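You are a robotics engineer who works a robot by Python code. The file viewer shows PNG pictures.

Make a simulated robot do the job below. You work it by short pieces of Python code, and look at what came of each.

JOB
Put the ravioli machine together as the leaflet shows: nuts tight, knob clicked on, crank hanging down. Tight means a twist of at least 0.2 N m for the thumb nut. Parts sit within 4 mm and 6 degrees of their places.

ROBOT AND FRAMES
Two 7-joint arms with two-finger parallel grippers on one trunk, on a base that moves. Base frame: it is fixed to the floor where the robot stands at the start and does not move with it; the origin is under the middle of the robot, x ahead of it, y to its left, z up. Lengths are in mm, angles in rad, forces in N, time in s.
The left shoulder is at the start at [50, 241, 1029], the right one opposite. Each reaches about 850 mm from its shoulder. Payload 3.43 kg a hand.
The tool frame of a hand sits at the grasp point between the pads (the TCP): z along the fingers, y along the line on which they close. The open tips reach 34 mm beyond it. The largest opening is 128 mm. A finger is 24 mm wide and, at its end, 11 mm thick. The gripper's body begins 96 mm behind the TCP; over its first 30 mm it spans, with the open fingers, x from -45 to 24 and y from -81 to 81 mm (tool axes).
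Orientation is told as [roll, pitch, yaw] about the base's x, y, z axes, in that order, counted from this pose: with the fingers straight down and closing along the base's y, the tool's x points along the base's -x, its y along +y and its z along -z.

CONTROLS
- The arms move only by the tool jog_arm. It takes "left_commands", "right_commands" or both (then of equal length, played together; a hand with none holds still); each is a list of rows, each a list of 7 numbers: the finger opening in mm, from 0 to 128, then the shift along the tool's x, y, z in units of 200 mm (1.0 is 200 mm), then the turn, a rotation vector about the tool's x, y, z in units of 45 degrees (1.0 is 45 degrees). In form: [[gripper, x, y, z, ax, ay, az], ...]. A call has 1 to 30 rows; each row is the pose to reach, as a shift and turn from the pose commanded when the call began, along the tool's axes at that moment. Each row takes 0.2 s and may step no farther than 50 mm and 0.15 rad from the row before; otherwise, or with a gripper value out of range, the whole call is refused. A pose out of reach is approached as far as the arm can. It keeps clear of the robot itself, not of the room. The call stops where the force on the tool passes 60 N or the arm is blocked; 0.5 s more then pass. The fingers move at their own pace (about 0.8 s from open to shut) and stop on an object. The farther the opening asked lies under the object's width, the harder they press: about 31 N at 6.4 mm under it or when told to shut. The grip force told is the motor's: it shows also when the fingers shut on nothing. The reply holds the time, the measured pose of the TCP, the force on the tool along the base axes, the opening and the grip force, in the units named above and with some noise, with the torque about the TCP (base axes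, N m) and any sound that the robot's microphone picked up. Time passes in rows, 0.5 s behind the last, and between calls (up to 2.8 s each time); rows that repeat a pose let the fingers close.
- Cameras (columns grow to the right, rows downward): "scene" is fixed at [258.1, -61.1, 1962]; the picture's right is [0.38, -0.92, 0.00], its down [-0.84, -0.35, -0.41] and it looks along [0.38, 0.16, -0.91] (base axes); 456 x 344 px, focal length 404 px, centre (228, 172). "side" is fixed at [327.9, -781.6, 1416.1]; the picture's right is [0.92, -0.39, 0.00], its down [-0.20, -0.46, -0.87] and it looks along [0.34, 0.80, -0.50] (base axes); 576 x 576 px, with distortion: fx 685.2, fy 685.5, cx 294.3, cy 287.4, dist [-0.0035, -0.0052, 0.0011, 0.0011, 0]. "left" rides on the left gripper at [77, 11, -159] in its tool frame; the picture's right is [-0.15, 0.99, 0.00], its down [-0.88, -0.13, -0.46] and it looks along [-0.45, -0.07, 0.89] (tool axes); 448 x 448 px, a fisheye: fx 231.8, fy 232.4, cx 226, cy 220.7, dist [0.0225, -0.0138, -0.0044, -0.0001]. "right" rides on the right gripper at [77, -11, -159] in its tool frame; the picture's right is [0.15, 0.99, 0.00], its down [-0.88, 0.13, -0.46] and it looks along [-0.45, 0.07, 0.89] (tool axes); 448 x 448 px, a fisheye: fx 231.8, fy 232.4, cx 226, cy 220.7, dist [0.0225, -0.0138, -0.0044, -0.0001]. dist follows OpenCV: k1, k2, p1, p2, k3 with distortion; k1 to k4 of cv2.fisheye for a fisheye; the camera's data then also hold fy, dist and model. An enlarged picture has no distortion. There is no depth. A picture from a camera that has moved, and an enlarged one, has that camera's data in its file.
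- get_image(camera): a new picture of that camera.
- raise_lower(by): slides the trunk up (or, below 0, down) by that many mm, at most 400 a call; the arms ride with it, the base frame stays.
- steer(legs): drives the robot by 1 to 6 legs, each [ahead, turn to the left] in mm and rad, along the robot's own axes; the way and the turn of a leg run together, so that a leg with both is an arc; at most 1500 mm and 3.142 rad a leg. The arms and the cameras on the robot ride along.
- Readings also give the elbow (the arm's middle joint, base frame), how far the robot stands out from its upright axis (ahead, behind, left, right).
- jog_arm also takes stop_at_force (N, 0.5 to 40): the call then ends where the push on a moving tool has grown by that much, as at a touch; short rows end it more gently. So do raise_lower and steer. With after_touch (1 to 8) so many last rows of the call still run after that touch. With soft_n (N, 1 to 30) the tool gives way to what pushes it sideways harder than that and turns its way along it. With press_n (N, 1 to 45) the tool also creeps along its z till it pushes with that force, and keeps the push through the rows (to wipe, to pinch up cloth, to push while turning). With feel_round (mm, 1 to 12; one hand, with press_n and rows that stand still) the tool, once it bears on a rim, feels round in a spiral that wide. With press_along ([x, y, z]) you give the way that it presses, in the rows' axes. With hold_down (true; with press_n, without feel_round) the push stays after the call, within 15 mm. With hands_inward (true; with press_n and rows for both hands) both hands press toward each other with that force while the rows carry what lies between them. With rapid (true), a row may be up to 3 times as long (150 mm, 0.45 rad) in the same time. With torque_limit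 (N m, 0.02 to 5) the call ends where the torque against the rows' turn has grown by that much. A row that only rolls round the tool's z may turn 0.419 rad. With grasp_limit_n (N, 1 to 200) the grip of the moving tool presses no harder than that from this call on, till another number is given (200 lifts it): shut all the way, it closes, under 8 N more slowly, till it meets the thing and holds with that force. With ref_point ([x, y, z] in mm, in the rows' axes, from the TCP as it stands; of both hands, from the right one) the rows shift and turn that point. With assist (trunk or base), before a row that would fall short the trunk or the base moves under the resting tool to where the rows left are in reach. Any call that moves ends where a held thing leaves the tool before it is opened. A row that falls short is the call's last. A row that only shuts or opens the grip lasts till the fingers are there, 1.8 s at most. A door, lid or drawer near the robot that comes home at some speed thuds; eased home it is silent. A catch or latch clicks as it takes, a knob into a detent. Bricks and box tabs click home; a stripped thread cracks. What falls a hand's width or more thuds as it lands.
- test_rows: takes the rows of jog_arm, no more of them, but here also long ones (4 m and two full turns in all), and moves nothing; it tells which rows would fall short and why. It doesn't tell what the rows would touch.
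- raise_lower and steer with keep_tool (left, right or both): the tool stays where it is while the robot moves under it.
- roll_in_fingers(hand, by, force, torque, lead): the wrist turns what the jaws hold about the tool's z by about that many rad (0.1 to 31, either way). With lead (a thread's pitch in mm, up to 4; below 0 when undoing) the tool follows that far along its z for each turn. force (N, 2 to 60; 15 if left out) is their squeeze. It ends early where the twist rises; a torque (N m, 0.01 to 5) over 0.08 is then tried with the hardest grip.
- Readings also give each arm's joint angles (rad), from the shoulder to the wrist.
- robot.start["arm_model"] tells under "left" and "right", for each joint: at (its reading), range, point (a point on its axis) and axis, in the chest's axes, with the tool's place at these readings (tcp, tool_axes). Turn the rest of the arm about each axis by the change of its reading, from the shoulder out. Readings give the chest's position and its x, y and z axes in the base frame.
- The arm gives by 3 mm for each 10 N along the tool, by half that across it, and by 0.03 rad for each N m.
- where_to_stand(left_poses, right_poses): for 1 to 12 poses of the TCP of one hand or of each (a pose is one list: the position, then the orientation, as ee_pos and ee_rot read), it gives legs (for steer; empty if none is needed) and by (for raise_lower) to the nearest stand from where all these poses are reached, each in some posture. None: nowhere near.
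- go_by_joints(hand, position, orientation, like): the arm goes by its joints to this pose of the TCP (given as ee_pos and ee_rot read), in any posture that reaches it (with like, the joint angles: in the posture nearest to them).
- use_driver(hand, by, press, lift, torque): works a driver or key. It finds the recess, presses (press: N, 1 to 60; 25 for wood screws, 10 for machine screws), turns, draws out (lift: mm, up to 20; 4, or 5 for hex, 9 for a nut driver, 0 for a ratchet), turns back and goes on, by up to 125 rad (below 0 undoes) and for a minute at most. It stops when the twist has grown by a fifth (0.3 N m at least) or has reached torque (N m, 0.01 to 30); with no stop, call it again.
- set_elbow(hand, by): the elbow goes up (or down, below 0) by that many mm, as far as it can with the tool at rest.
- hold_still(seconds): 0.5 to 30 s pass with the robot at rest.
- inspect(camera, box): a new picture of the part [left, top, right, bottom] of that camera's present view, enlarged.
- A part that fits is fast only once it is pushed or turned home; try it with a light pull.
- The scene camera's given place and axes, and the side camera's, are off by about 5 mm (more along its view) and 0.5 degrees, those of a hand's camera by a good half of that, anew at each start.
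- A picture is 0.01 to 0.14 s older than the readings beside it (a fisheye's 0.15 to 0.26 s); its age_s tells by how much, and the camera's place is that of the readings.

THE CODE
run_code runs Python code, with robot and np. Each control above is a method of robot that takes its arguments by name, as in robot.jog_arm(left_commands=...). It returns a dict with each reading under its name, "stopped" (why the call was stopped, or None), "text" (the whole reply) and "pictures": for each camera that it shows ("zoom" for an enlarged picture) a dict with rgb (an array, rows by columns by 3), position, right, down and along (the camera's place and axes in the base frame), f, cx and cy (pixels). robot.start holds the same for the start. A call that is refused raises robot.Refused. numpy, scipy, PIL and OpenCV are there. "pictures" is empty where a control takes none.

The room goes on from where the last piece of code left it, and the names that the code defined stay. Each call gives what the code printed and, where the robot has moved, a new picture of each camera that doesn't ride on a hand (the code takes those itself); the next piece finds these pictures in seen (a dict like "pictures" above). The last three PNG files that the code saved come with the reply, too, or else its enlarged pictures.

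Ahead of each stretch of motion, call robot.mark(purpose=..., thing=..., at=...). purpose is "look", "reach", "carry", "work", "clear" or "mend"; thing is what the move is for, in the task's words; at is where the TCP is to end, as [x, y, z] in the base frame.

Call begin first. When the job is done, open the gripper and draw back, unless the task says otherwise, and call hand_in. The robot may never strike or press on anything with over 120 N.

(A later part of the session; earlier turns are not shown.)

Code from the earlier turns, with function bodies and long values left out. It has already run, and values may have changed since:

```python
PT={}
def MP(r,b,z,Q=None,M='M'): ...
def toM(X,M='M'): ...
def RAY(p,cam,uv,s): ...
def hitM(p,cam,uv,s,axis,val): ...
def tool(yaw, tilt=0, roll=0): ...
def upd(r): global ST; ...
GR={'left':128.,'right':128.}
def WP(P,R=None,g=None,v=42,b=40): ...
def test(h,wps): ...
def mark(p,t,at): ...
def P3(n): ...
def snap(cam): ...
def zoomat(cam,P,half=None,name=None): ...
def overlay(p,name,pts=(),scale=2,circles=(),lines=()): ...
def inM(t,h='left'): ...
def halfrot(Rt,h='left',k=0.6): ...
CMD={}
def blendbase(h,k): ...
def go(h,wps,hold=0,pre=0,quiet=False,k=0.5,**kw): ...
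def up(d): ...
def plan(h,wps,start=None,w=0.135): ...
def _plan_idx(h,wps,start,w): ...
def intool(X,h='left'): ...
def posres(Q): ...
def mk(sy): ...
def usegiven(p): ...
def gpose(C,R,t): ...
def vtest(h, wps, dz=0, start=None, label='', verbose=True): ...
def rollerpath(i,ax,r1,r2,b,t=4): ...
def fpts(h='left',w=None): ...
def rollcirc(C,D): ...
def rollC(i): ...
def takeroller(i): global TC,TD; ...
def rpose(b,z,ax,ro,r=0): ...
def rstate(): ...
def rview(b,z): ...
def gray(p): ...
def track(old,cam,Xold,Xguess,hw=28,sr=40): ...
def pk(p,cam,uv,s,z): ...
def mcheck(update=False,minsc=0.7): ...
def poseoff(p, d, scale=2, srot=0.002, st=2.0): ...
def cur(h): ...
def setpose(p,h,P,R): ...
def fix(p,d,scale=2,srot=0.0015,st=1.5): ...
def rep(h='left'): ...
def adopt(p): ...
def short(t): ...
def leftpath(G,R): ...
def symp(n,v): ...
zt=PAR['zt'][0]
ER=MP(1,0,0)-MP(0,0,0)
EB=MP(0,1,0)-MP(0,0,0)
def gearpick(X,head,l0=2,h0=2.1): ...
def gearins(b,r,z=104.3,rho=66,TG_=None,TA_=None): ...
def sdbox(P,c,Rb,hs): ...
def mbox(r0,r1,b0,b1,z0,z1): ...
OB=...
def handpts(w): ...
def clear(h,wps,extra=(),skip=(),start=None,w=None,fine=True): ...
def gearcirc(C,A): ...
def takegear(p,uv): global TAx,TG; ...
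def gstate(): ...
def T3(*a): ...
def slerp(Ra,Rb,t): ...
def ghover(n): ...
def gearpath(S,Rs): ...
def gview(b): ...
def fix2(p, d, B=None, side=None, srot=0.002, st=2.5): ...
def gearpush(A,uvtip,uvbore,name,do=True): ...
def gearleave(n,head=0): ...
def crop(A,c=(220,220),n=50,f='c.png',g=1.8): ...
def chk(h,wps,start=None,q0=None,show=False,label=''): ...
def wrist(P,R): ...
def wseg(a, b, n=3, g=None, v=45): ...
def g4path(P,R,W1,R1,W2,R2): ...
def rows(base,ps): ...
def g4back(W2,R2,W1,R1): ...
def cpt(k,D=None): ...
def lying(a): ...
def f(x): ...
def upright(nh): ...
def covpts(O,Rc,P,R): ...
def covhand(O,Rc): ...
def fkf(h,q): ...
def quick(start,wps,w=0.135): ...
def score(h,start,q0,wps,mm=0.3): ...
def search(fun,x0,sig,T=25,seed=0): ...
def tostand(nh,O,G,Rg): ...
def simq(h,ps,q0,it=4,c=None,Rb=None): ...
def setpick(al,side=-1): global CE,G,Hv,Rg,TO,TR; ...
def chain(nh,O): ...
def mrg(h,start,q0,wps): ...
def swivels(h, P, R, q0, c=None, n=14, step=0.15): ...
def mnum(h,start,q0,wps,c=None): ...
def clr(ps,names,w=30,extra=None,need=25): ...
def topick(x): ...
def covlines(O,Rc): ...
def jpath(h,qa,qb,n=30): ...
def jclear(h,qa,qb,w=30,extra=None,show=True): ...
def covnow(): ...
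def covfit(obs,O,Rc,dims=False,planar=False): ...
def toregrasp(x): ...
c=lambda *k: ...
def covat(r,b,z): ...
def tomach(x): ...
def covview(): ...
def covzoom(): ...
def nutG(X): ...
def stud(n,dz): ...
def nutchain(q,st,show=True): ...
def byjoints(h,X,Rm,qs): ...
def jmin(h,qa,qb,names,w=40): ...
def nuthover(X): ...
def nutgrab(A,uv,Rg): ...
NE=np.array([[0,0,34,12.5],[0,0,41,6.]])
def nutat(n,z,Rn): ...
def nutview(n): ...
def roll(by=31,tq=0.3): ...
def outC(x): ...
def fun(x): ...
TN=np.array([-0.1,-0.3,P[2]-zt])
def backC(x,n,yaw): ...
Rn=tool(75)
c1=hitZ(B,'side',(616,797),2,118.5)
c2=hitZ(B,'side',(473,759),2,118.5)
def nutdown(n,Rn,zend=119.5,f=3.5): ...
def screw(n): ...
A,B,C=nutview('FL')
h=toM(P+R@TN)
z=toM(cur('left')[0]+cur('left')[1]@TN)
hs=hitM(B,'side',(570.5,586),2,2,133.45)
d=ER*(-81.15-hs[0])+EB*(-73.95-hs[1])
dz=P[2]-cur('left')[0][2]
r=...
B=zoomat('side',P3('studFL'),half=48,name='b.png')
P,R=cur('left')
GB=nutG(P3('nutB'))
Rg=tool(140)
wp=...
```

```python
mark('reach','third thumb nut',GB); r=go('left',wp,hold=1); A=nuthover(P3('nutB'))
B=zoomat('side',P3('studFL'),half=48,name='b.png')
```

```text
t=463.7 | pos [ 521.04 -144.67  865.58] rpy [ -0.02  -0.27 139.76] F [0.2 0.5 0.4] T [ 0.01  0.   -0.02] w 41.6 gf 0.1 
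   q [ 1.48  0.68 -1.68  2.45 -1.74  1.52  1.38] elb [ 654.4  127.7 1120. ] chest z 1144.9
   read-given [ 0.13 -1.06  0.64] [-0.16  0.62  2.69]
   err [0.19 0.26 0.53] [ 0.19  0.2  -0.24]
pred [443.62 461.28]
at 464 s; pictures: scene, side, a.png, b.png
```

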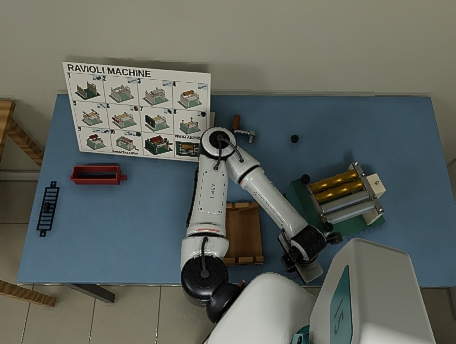

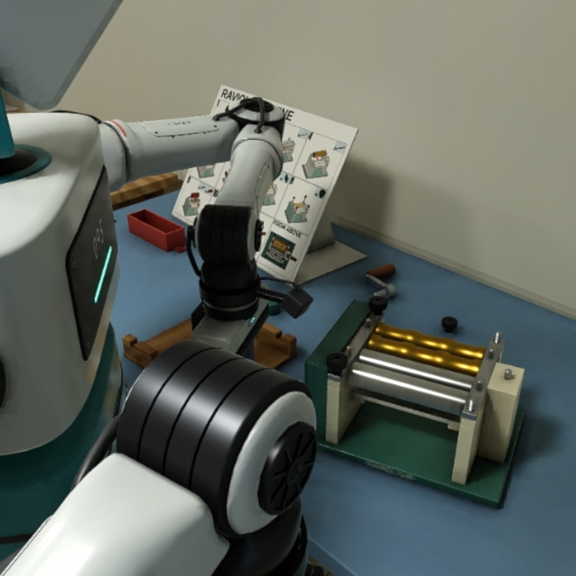

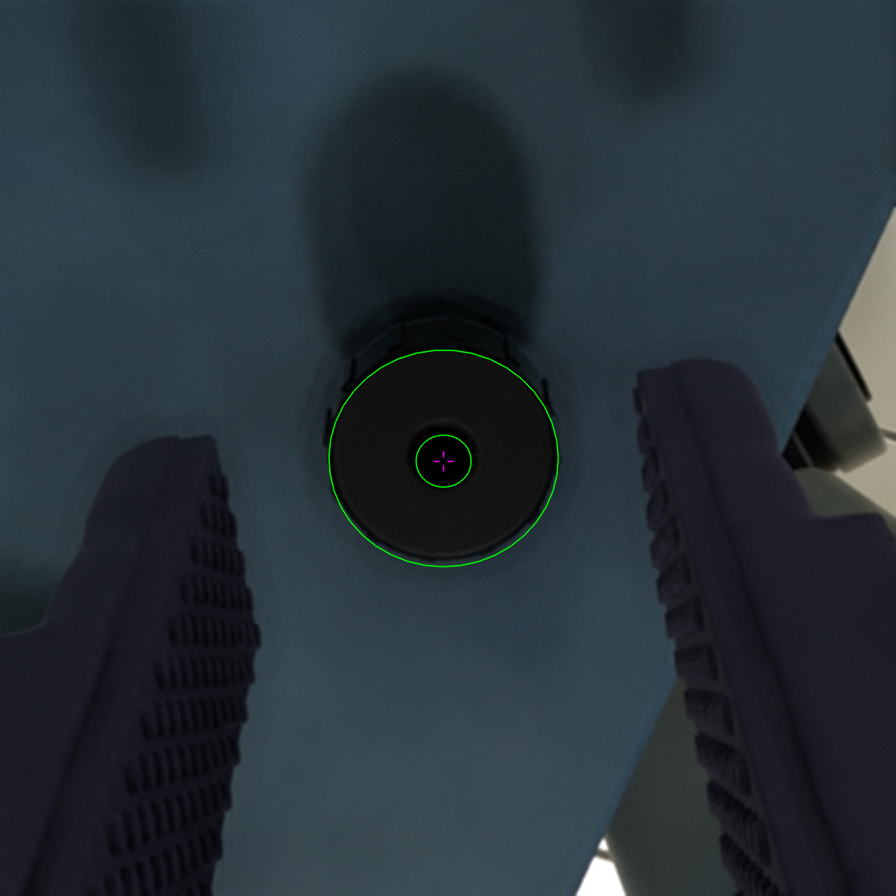

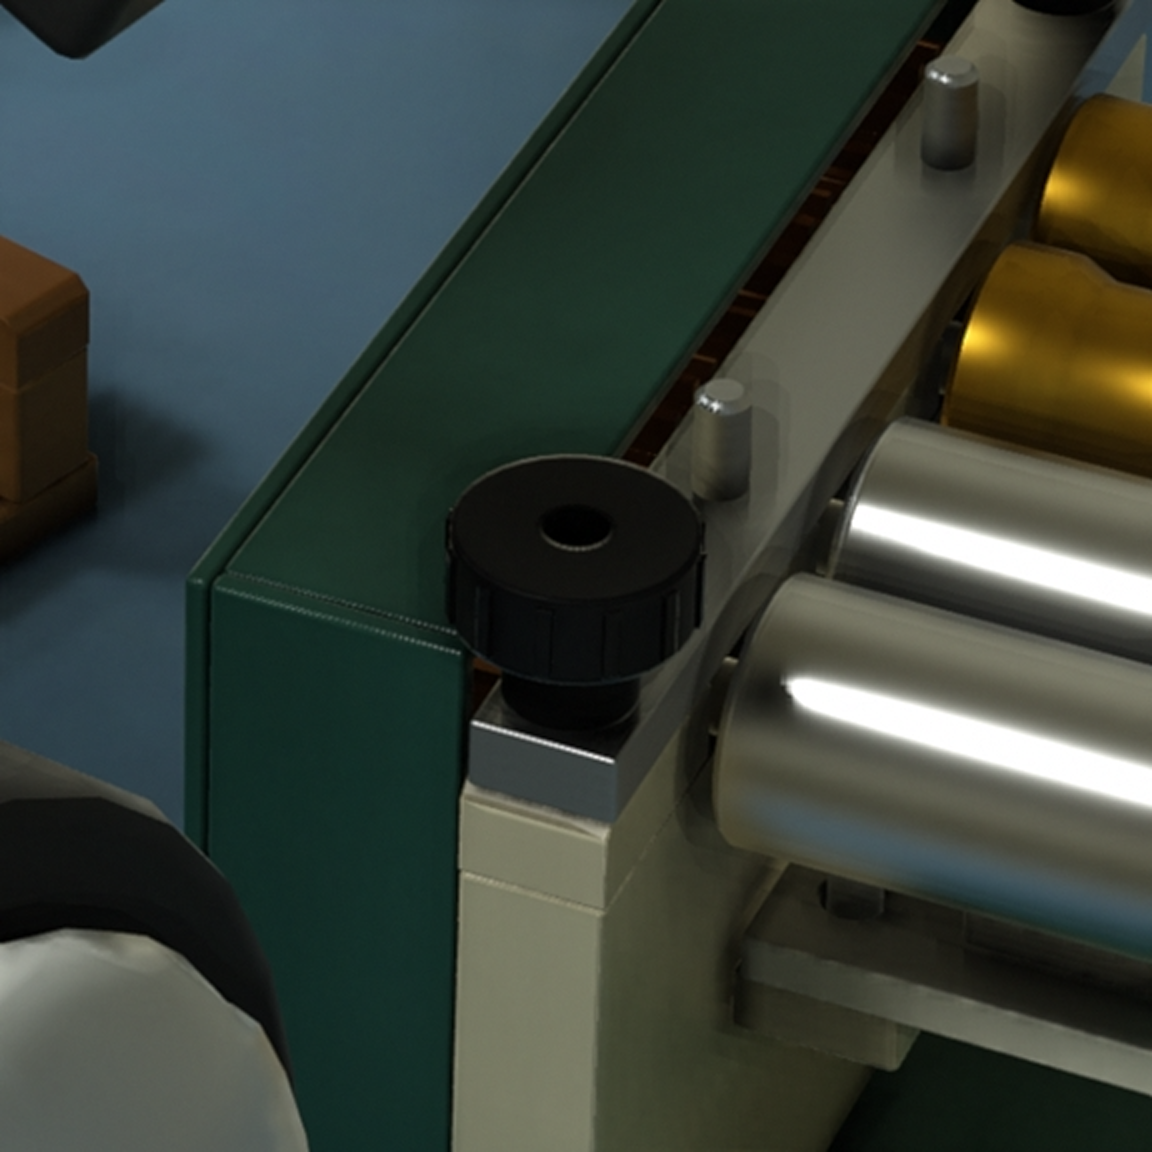

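```python
A,B=nutgrab(A,(443,453),Rg)
P,R=cur('left'); TN=np.array([-0.1,-0.3,P[2]-zt]); print(TN)
Rn=tool(205); S=nutat('FR',141,Rn)
wp=[WP(P+up(40)+[3,-5,0],R,v=30,b=25),WP(MP(-60,-135,141+46),slerp(R,Rn,.55),v=45,b=70),WP(S+up(14)-EB*10-ER*15,Rn,v=42,b=14),WP(S,Rn,v=12)]
clear('left',wp,extra=NE,w=24); chk('left',wp+[WP(S-up(22),Rn)]); t=test('left',wp+[WP(S-up(22),Rn)])
```

```text
[ 521.52 -145.61  818.3 ]
t=464.7 | pos [ 521.51 -146.21  845.  ] rpy [  0.24   0.13 140.15] F [ 0.5 -0.3 -0.2] T [-0.01  0.    0.01] w 41.6 gf 0.1 
   q [ 1.43  0.68 -1.72  2.44 -1.82  1.5   1.38] elb [ 650.9  128.5 1108.2] chest z 1144.9
   read-given [ 0.38 -0.58  0.19] [-1.63  0.06  1.39]
   err [-0.01 -0.6  -0.05] [-0.27  0.05  0.15]
t=465.5 | pos [ 521.51 -146.22  844.95] rpy [  0.24   0.14 140.15] F [ 0.5  0.4 -0.8] T [ 0.    0.04 -0.01] w 23.4 gf 27.1 
   q [ 1.43  0.68 -1.72  2.44 -1.82  1.5   1.38] elb [ 650.9  128.5 1108.2] chest z 1144.9
   read-given [ 0.37 -0.57  0.1 ] [-1.54  0.13  1.34]
axis at [451.47 461.08]
[-0.1  -0.3  46.49]
  clearance {'frame': (21.5, 0.96, (0, 0, 41)), 'table': (7.4, 0.0, (0, 0, 41)), 'cover': (23.1, 0.29, (6, -18, 10)), 'barL': (29.4, 0.46, (6, -18, 28)), 'barR': (6.5, 0.96, (0, 0, 41)), 'nutFL': (19.5, 0.46, (6, -18, 28))}
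 13 rows; joint margins [1.24 0.58 0.88 0.07 1.09 0.31 1.14] err 0.0 max dq 0.17 q_end [ 1.67  0.18 -1.55  1.25 -1.49  1.64  1.81] elb [ 663.  -28. 1177.] links {}
13 rows: every row is in reach
at 466 s; pictures: scene, side, a.png, b.png
```

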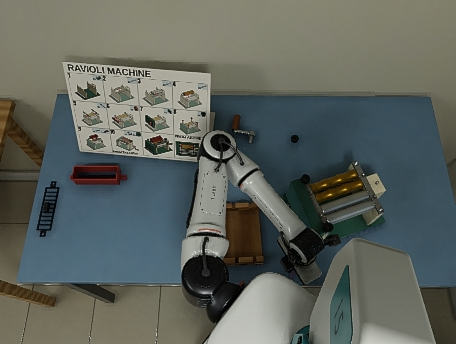

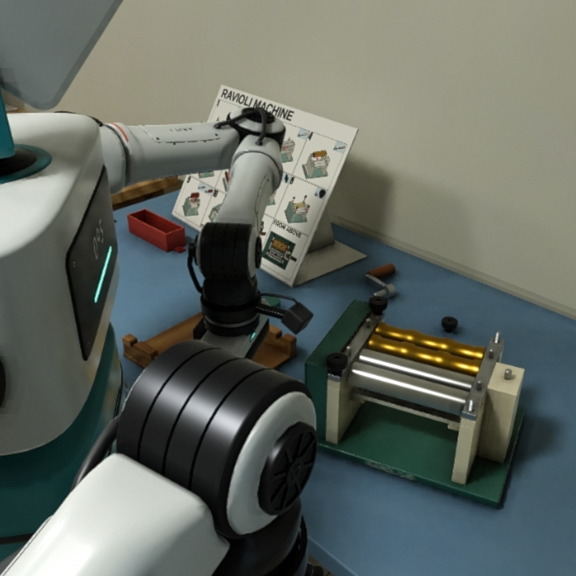

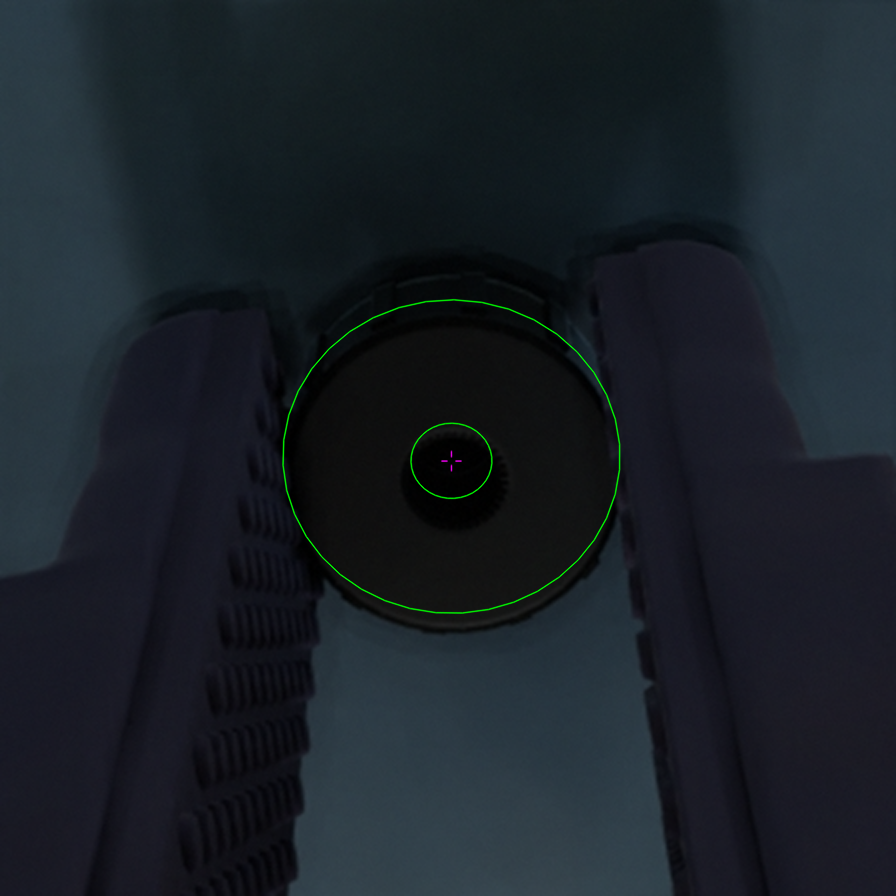

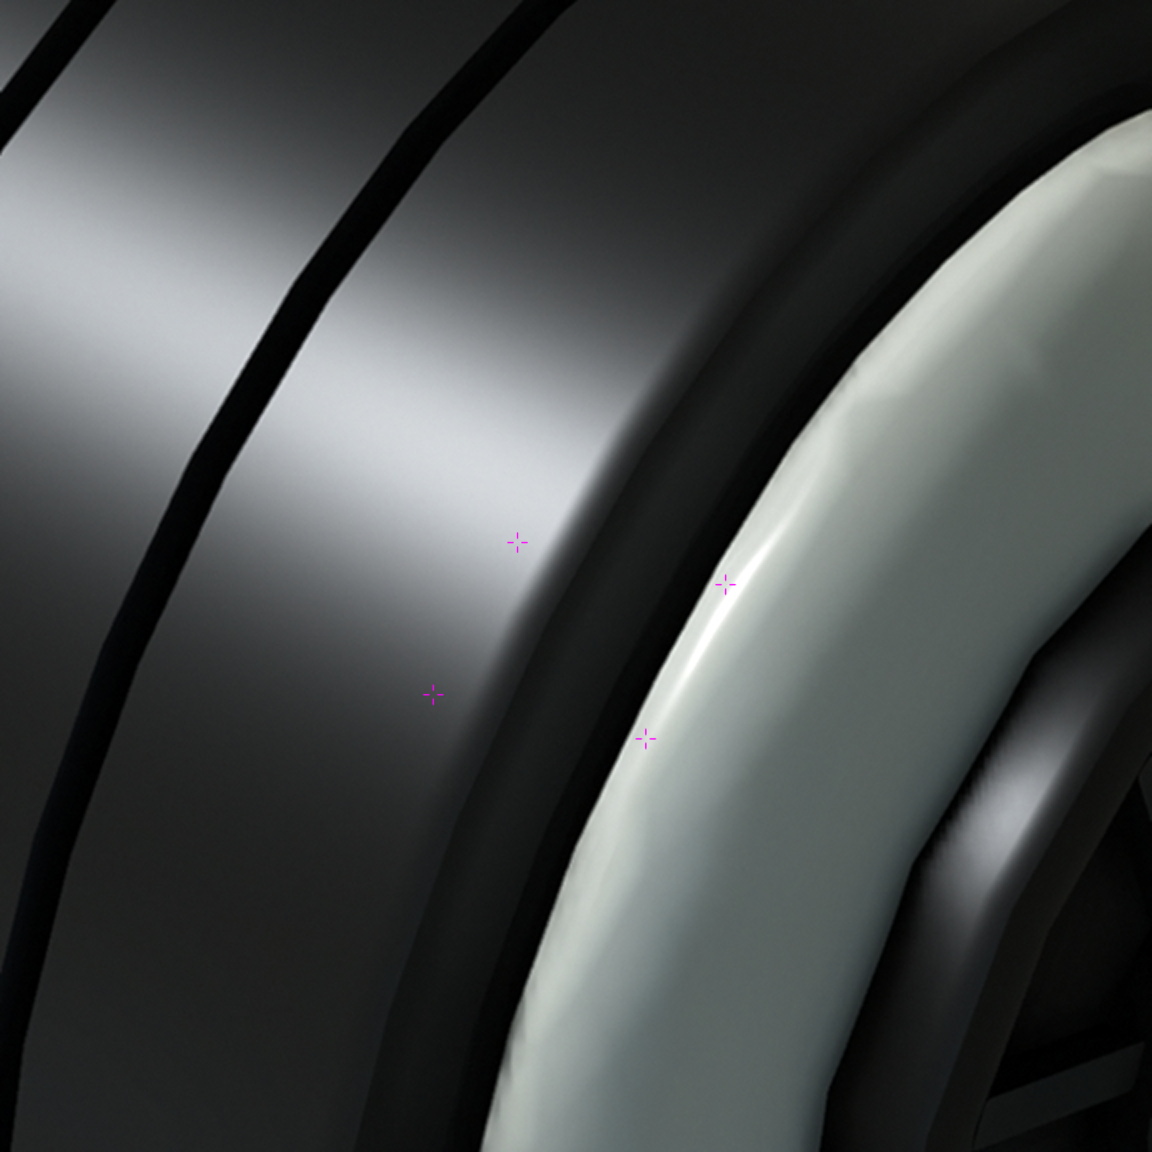

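```python
def intool_uv(A,uv,zz):
    P,R=cur('left'); o,d=RAY(A,'left',uv,2); o=R.T@(o-P); d=R.T@d; return o+d*(zz-o[2])/d[2]
t_=intool_uv(A,(454,478),TN[2]-19.85); print(t_); TN=np.array([t_[0],t_[1],TN[2]])
S=nutat('FR',141,Rn); wp[-1]['P']=S; wp[-2]['P']=S+up(14)-EB*10-ER*15
mark('carry','third thumb nut',S-up(18)); r=go('left',wp,hold=1); A,B,C=nutview('FR')
```

```text
[-1.32 -0.02 26.64]
t=468.5 | pos [ 740.24 -316.64  986.92] rpy [   0.12    0.14 -155.12] F [ 0.2 -0.3  0.2] T [ 0.01  0.   -0.03] w 23.4 gf 26.8 
   q [ 1.7   0.18 -1.51  1.23 -1.48  1.69  1.8 ] elb [ 662.2  -28.7 1182.8] chest z 1144.9
   read-given [-1.88 -1.32  0.36] [ 2.46 -5.01  1.96]
   err [-0.76  0.48  0.97] [-0.05 -0.17 -0.12]
hub [ 80.37 -74.06 141.97] stud [ 81.11 -73.89 133.45]
hand [(448, 453), (317, 184), (33, -386), (447, 419)] nut top (444, 536)
side hub (576, 537) stud (573, 612) scene hub (574, 428) stud (560, 442)
at 469 s; pictures: scene, side, a.png, b.png, c.png
```

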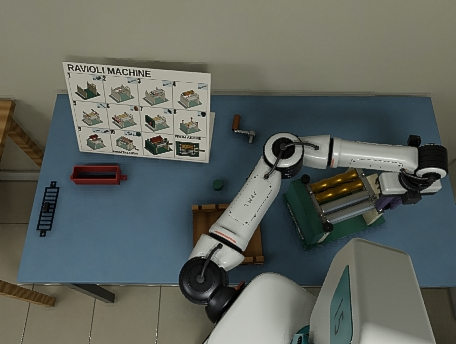

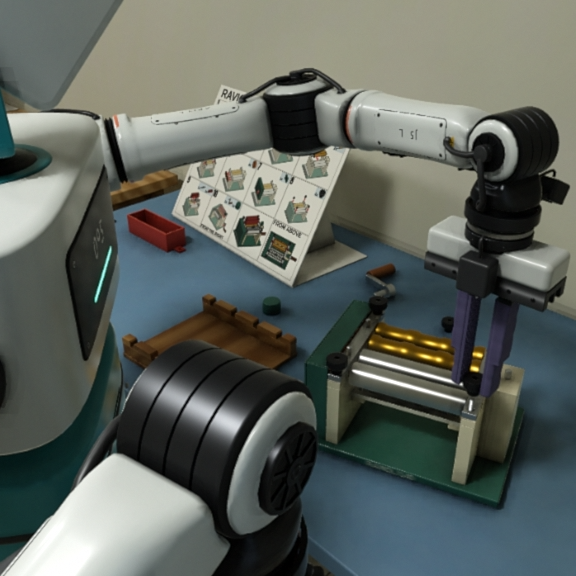

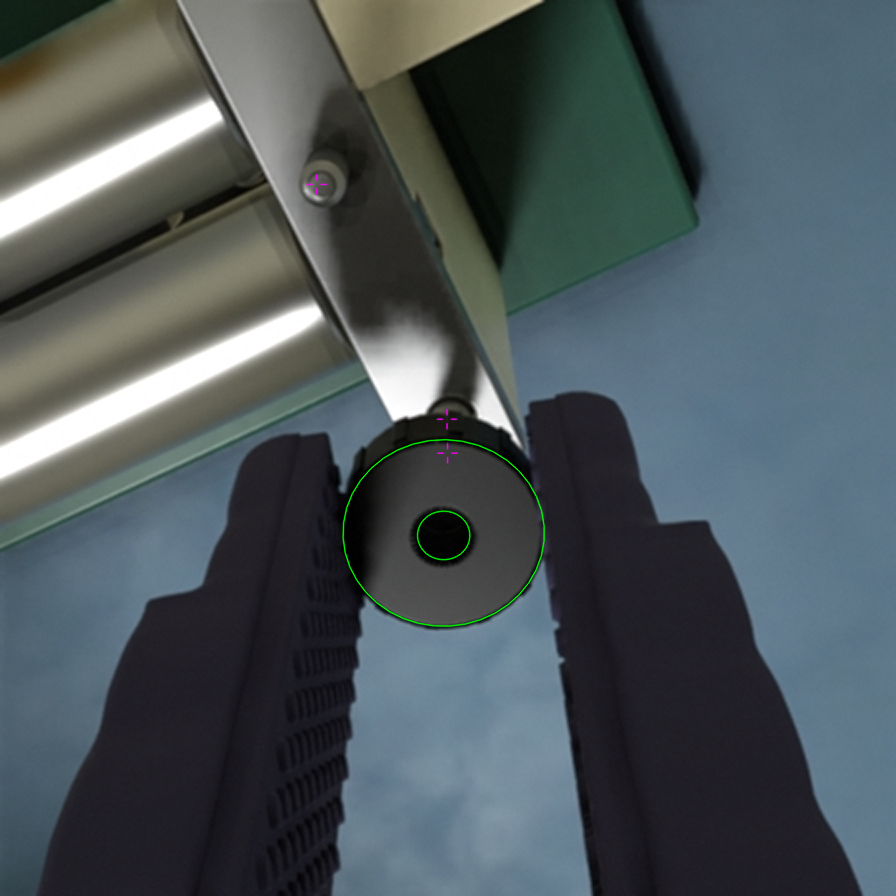

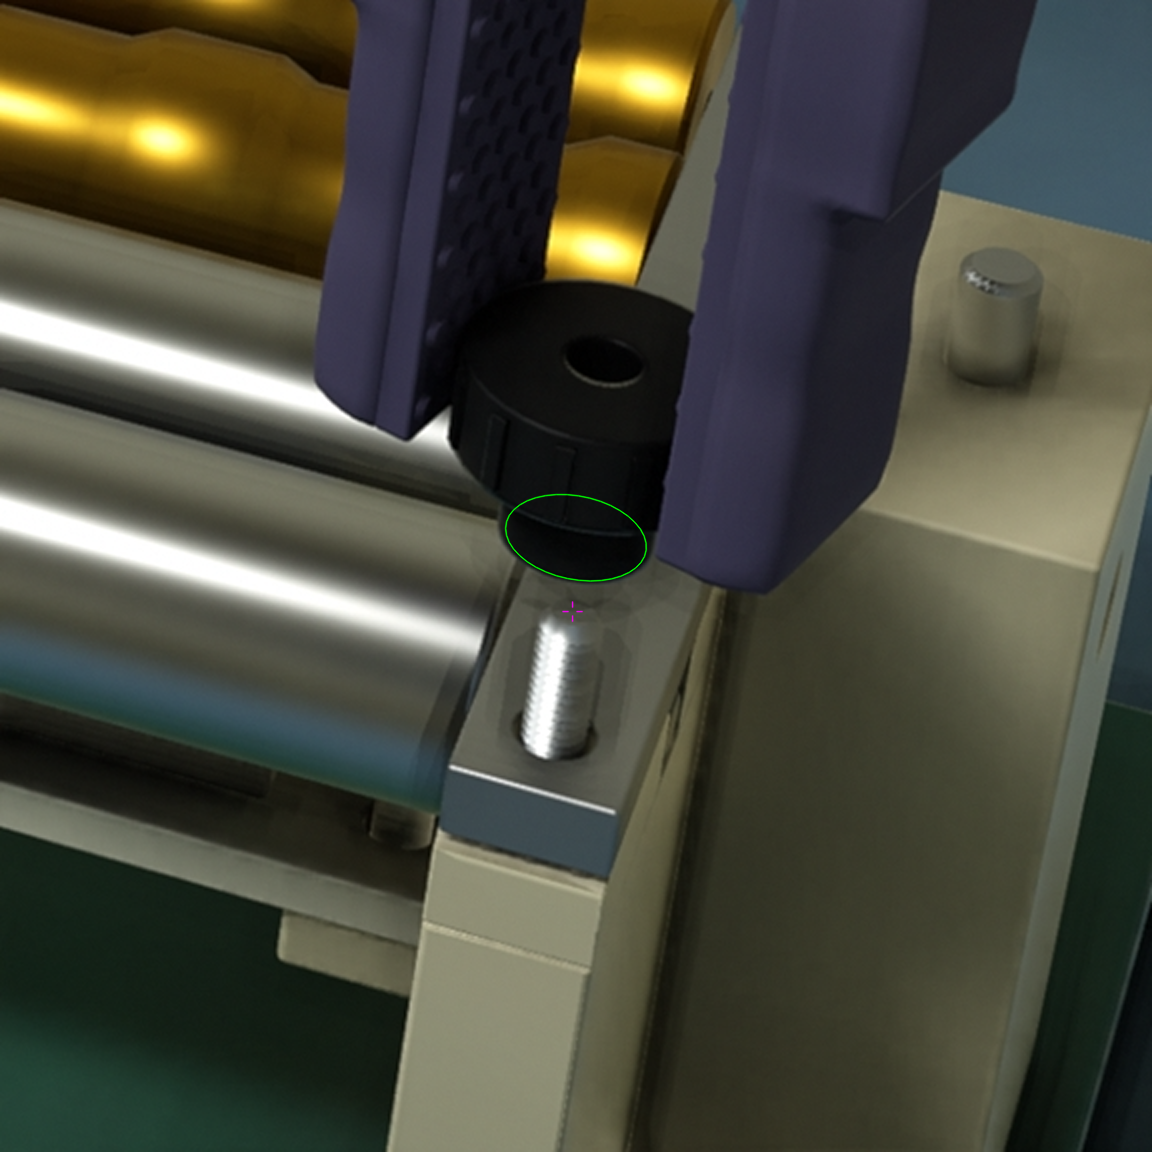

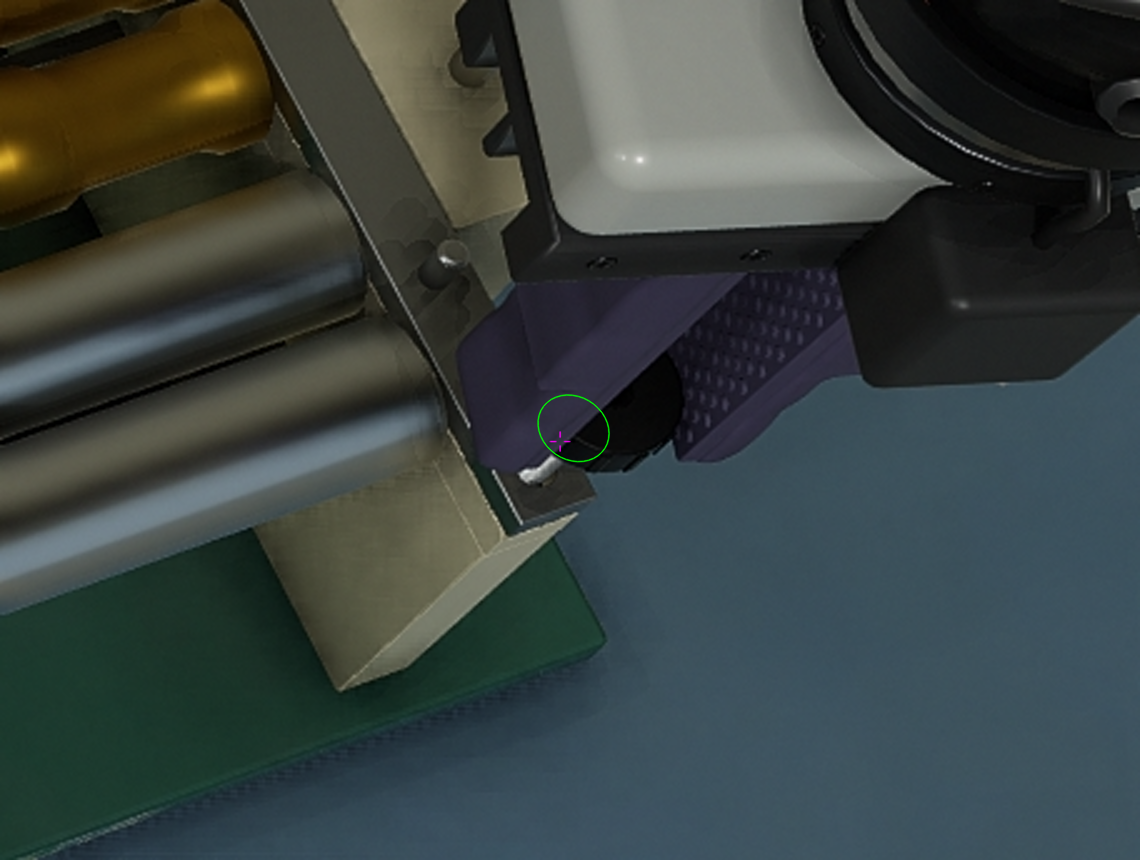

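```python
print(cur('left'))
print(PT.keys() if hasattr(PT,'keys') else PT)
```

```text
(array([ 740.24, -316.64,  986.92]), array([[ 0.91,  0.42,  0.  ],
       [ 0.42, -0.91, -0.  ],
       [ 0.  ,  0.  , -1.  ]]))
dict_keys(['studFL', 'pinFL', 'boxFL', 'studBL', 'pinBL', 'boxBL', 'studFR', 'pinFR', 'boxFR', 'studBR', 'pinBR', 'boxBR', 'peg', 'gear1', 'gear2', 'gear3', 'nutA', 'nutB', 'nutC', 'nutD', 'sFn', 'sFf', 'sNl', 'sNr', 'b1l', 'b1r', 'b2f', 't1', 't2', 't3', 't4', 'gf', 'hopr', 'hopNL', 'hopFL', 'hopNR', 'hopFR', 'crtip', 'hopNRb', 'hopNLb', 'covFL', 'covNL', 'fApp', 'fApm', 'fAmp', 'fAmm', 'sNl2', 'sNr2', 'fBpp', 'fBpm', 'fBmp', 'fBmm', 's1a', 's1b', 's1a2', 's1b2', 's2a', 's2b', 's2a_', 's2b_', 'b1a', 'b1b', 'b2n', 'gn', 'b2a', 'b2b', 'baseF', 'baseB', 'plateF', 'plateB', 'railoF', 'railoB', 'railiF', 'railiB', 'gear4'])
at 469 s; pictures: none, as the robot has not moved
```

```python
print(toM(cur('left')[0]+cur('left')[1]@TN))
fix2(A,[(MP(81.1,-34.4,131),(320,188))],B,[(TN,(574,538)),(TN-np.array([0,0,19.85]),(604,361))],st=1.5)
print(toM(cur('left')[0]+cur('left')[1]@TN))
A,B,C=nutview('FR')
```

```text
[ 80.37 -74.06 141.97]
pose fixed by (M) [-0.14  0.54 -0.27] rot [0.23 0.23 0.2 ] res [-0.45  0.09  0.83 -1.51 -1.16  1.32]
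[ 80.21 -73.52 141.7 ]
hub [ 80.21 -73.52 141.7 ] stud [ 81.11 -73.89 133.45]
hand [(450, 457), (320, 188), (36, -382), (450, 422)] nut top (444, 536)
side hub (575, 536) stud (573, 612) scene hub (571, 426) stud (560, 442)
at 469 s; pictures: a.png, b.png, c.png
```

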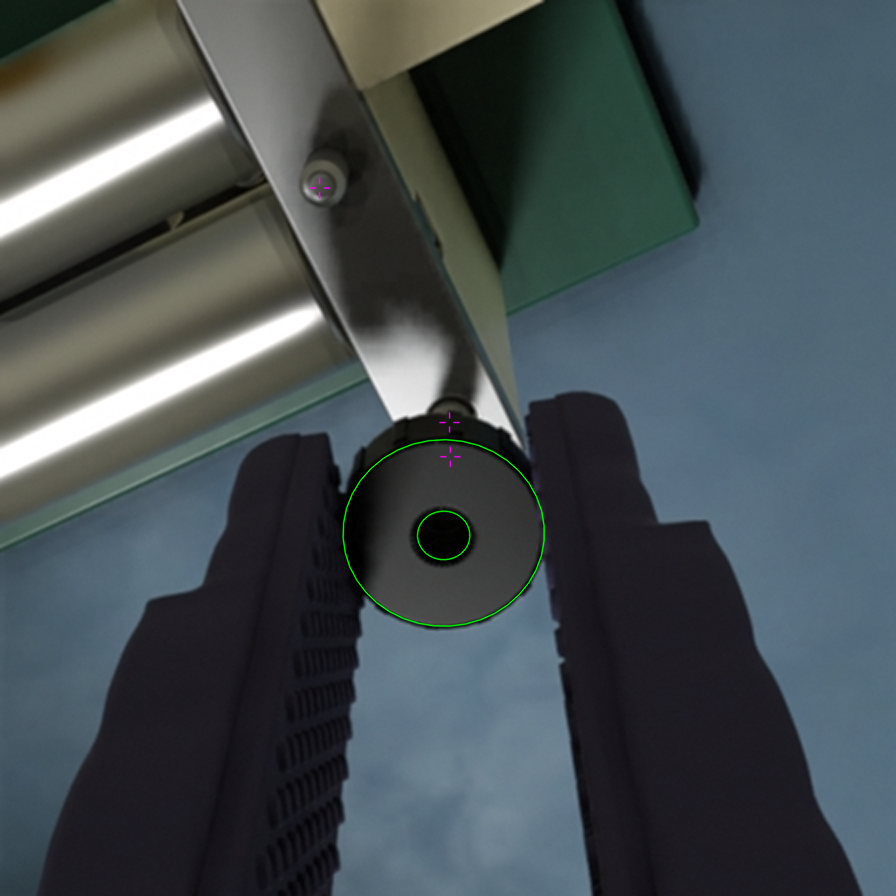

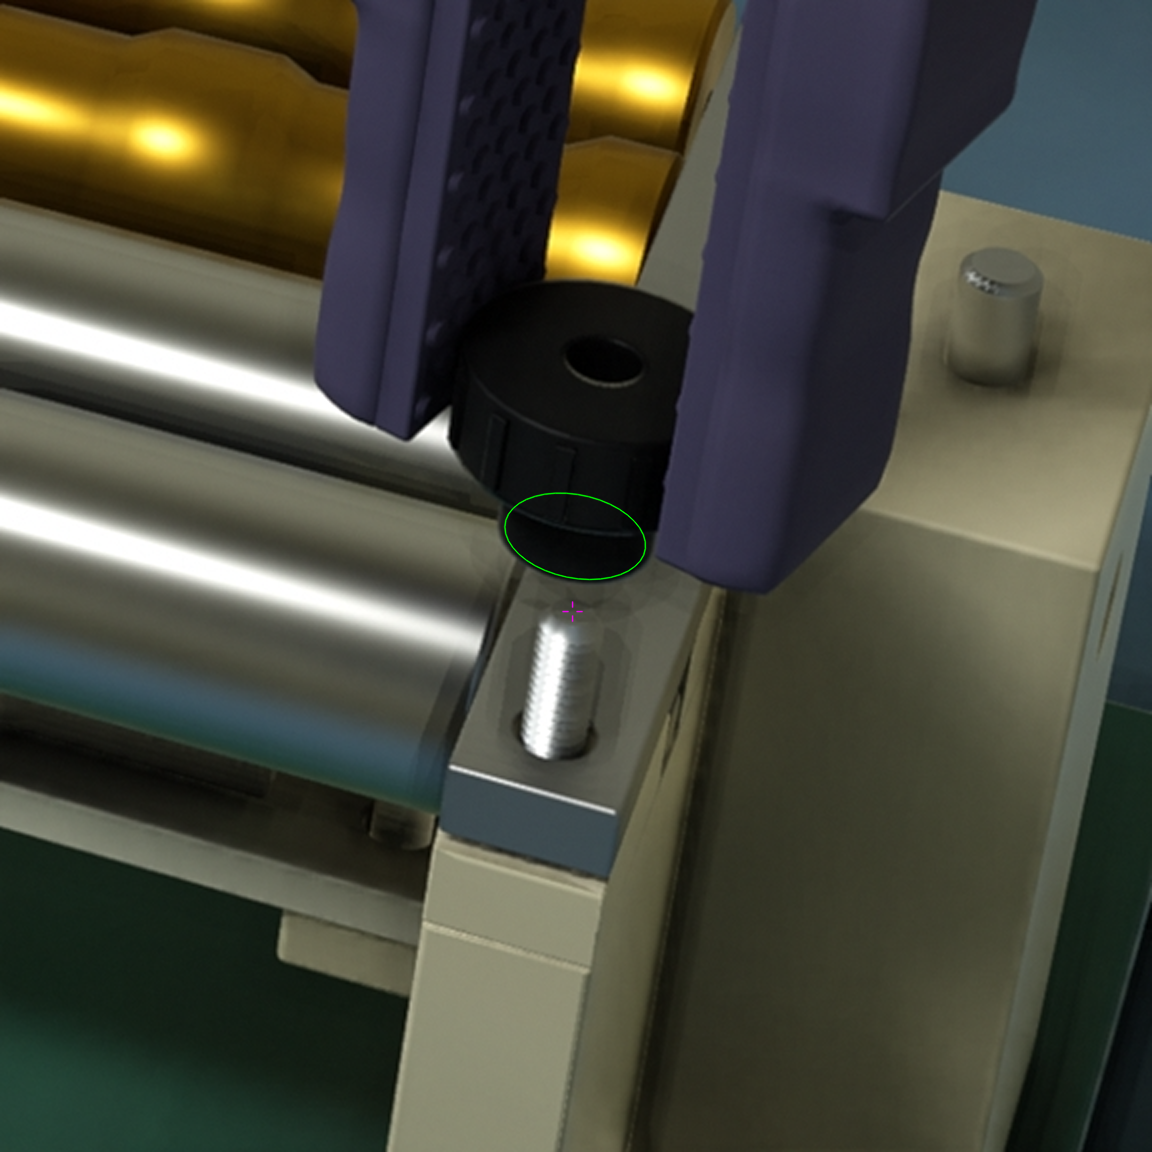

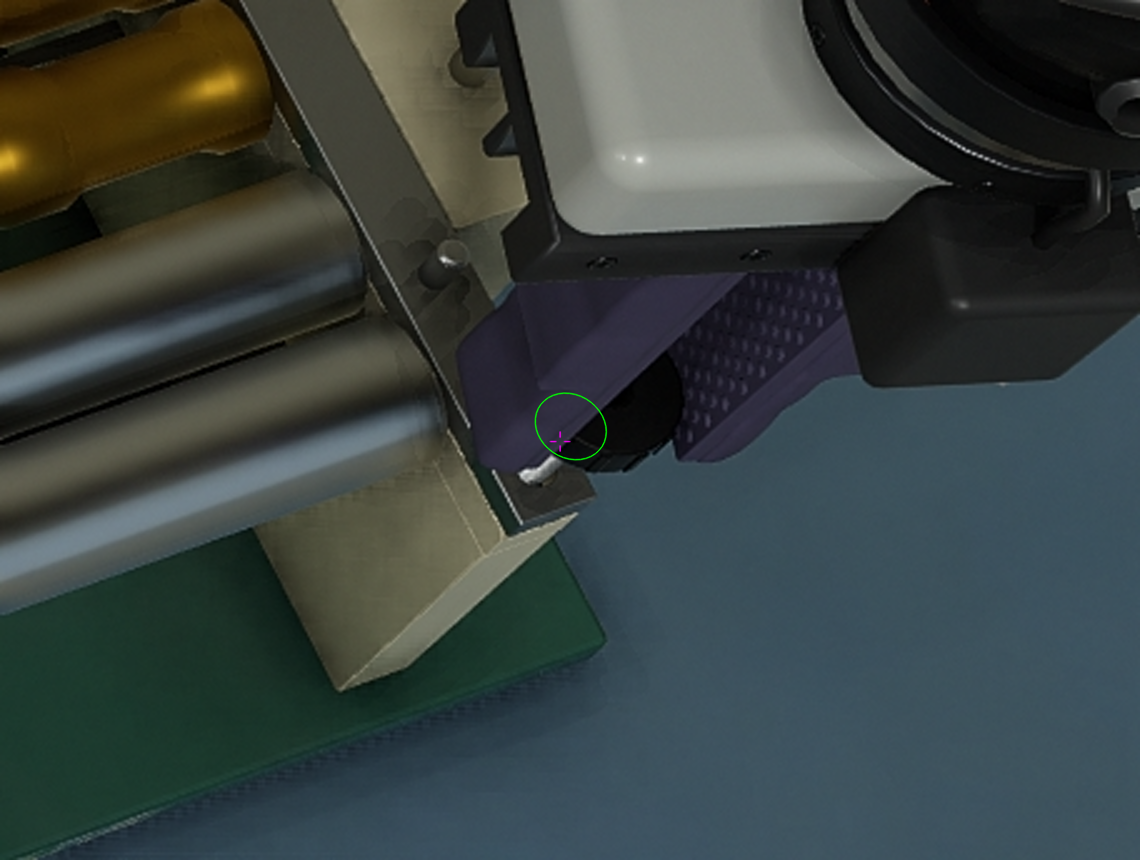

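```python
r,z=nutdown('FR',Rn)
print(r['stopped'])
P,R=cur('left'); H=P+R@TN
B=zoomat('side',H,half=48); overlay(B,'b.png',pts=[P3('studFR')],circles=[(H,R[:,2],6.3)])
```

```text
t=470.5 | pos [ 740.77 -317.71  968.14] rpy [   0.03    0.18 -155.18] F [ 0.2 -0.8  0.4] T [ 0.    0.02 -0.03] w 23.4 gf 26.7 
   q [ 1.67  0.18 -1.53  1.24 -1.5   1.66  1.8 ] elb [ 665.6  -26.4 1175.1] chest z 1144.9
   > stopped in row 7 (left hand): the force on the tool changed by as much as was asked; the commanded pose now lies on the row's line, as far along as the tool got
   read-given [-0.95 -0.38  0.32] [-0.22 -4.98  3.72]
   err [-0.23 -0.59  3.69] [ 0.05 -0.17 -0.18]
hub [ 81.46 -74.31 123.19]
stopped in row 7 (left hand): the force on the tool changed by as much as was asked; the commanded pose now lies on the row's line, as far along as the tool got
at 470 s; pictures: scene, side, b.png
```

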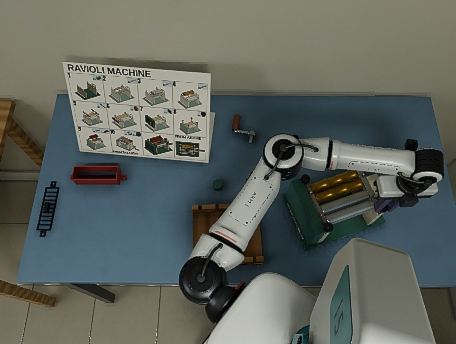

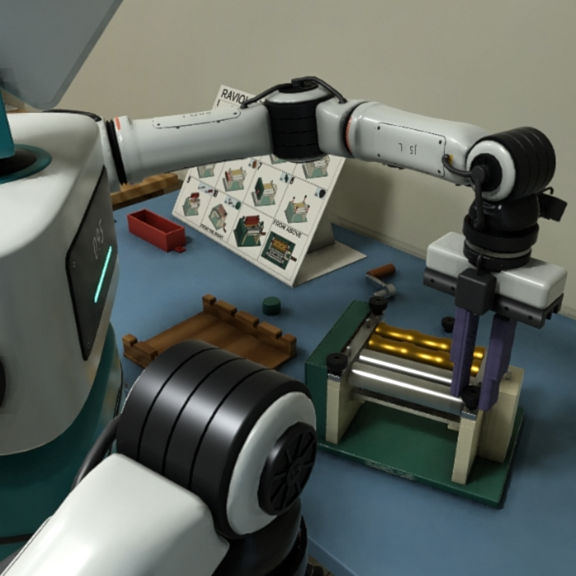

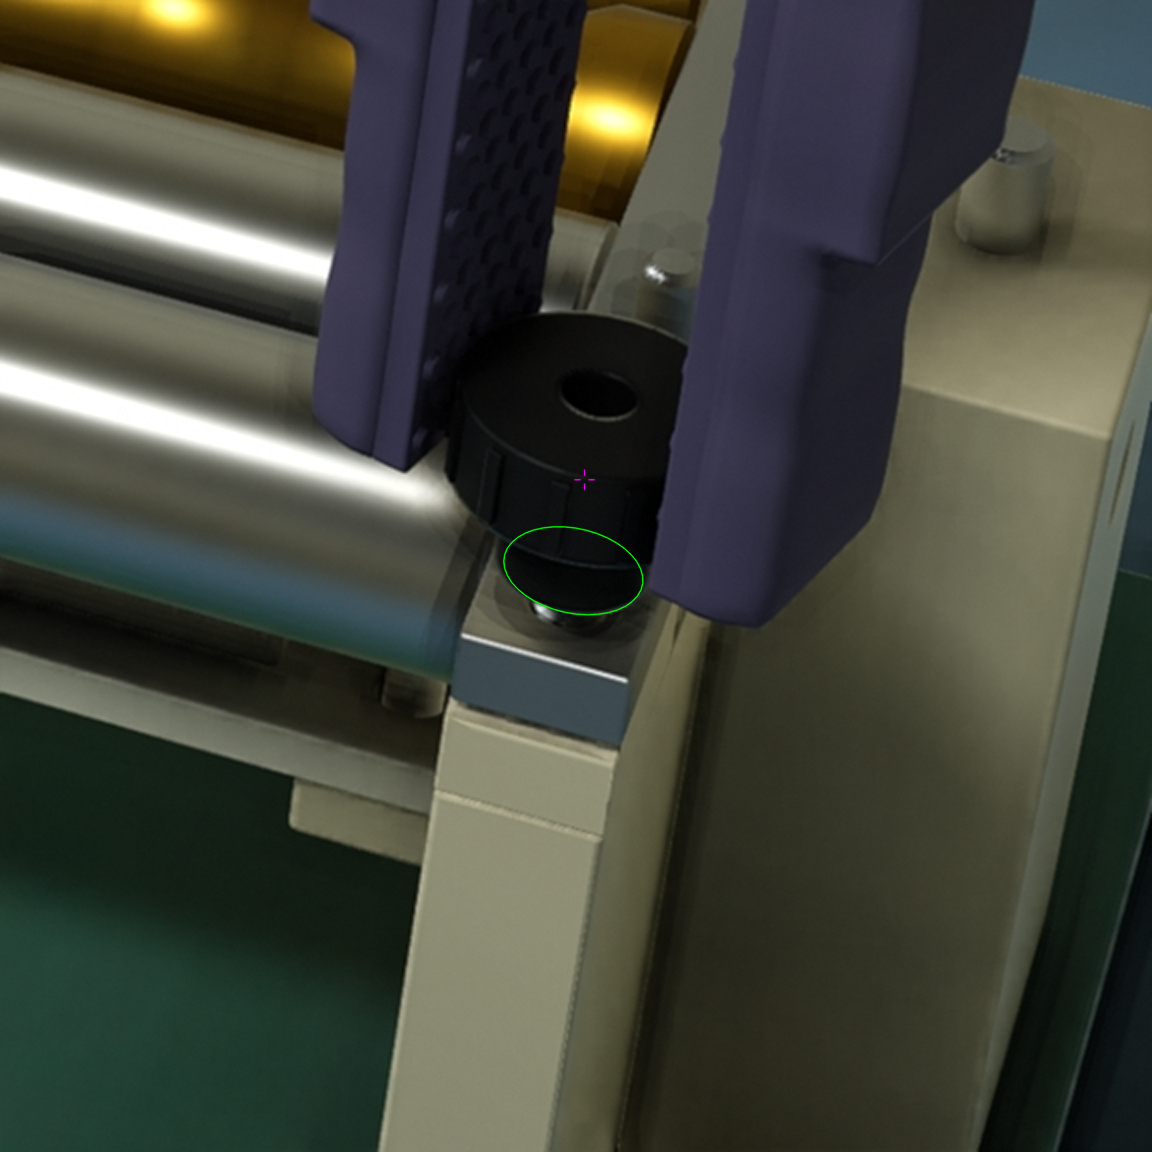

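```python
mark('work','thumb nut (screw it tight)',nutat('FR',118.7,Rn))
r=upd(robot.jog_arm(left_commands=[[32,0,0,0,0,0,0],[32,0,0,0,0,0,0],[32,-1.3/200,0,0,0,0,0]])); GR['left']=32; CMD.clear(); rep('left')
TN=np.array([0,0,46.49])
print(toM(cur('left')[0]+cur('left')[1]@TN))
r=screw('FR')
P,R=cur('left'); H=P+R@TN
B=zoomat('side',H,half=48); overlay(B,'b.png',pts=[P3('studFR')],circles=[(H,R[:,2],6.3)])
```

```text
t=471.8 | pos [ 739.8  -319.13  968.66] rpy [  -0.      0.16 -155.15] F [-0.4  0.6  0.3] T [ 0.03 -0.01  0.  ] w 32.3 gf 0.1 
   q [ 1.67  0.17 -1.53  1.23 -1.5   1.66  1.8 ] elb [ 662.   -31.3 1174.2] chest z 1144.9
   read-given [-0.   -0.93  0.08] [ 2.11 -4.55  2.87]
[ 82.25 -74.73 123.72]
t=531.5 | pos [ 741.07 -317.36  966.29] rpy [  0.02   0.25 -44.7 ] F [-0.2 -1.  -0.7] T [ 0.02  0.01 -0.01] w 37.6 gf 0.1 
   q [ 1.63  0.17 -1.46  1.23 -1.55  1.7  -2.56] elb [ 661.   -27.6 1166.8] chest z 1144.9
   > fingers rolled: 20.071
   > strokes: 7
   read-given [-1.14 -0.87  1.21] [1.3  0.06 0.15]
  took 60 s | fingers rolled: 20.071
strokes: 7 | stopped: None
  extra: ['fingers rolled: 20.071', 'strokes: 7']
  hub [ 81.52 -72.73 121.35]
t=575.5 | pos [ 740.54 -317.88  965.53] rpy [-0.03  0.27 -6.23] F [ 0.2  0.1 -0.5] T [ 0.    0.01 -0.04] w 37.3 gf 0.2 
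   q [ 1.63  0.17 -1.47  1.23 -1.55  1.7  -1.89] elb [ 662.5  -30.9 1164.1] chest z 1144.9
   > fingers rolled: 8.744
   > strokes: 5
   > stopped: the twist at the wrist rose to the torque asked for
   read-given [ 0.71 -1.24 -0.66] [0.85 0.42 1.09]
  took 44 s | fingers rolled: 8.744
strokes: 5
stopped: the twist at the wrist rose to the torque asked for | stopped: the twist at the wrist rose to the torque asked for
  extra: ['fingers rolled: 8.744', 'strokes: 5', 'stopped: the twist at the wrist rose to the torque asked for']
  hub [ 81.63 -73.63 120.59]
at 576 s; pictures: scene, side, b.png
```

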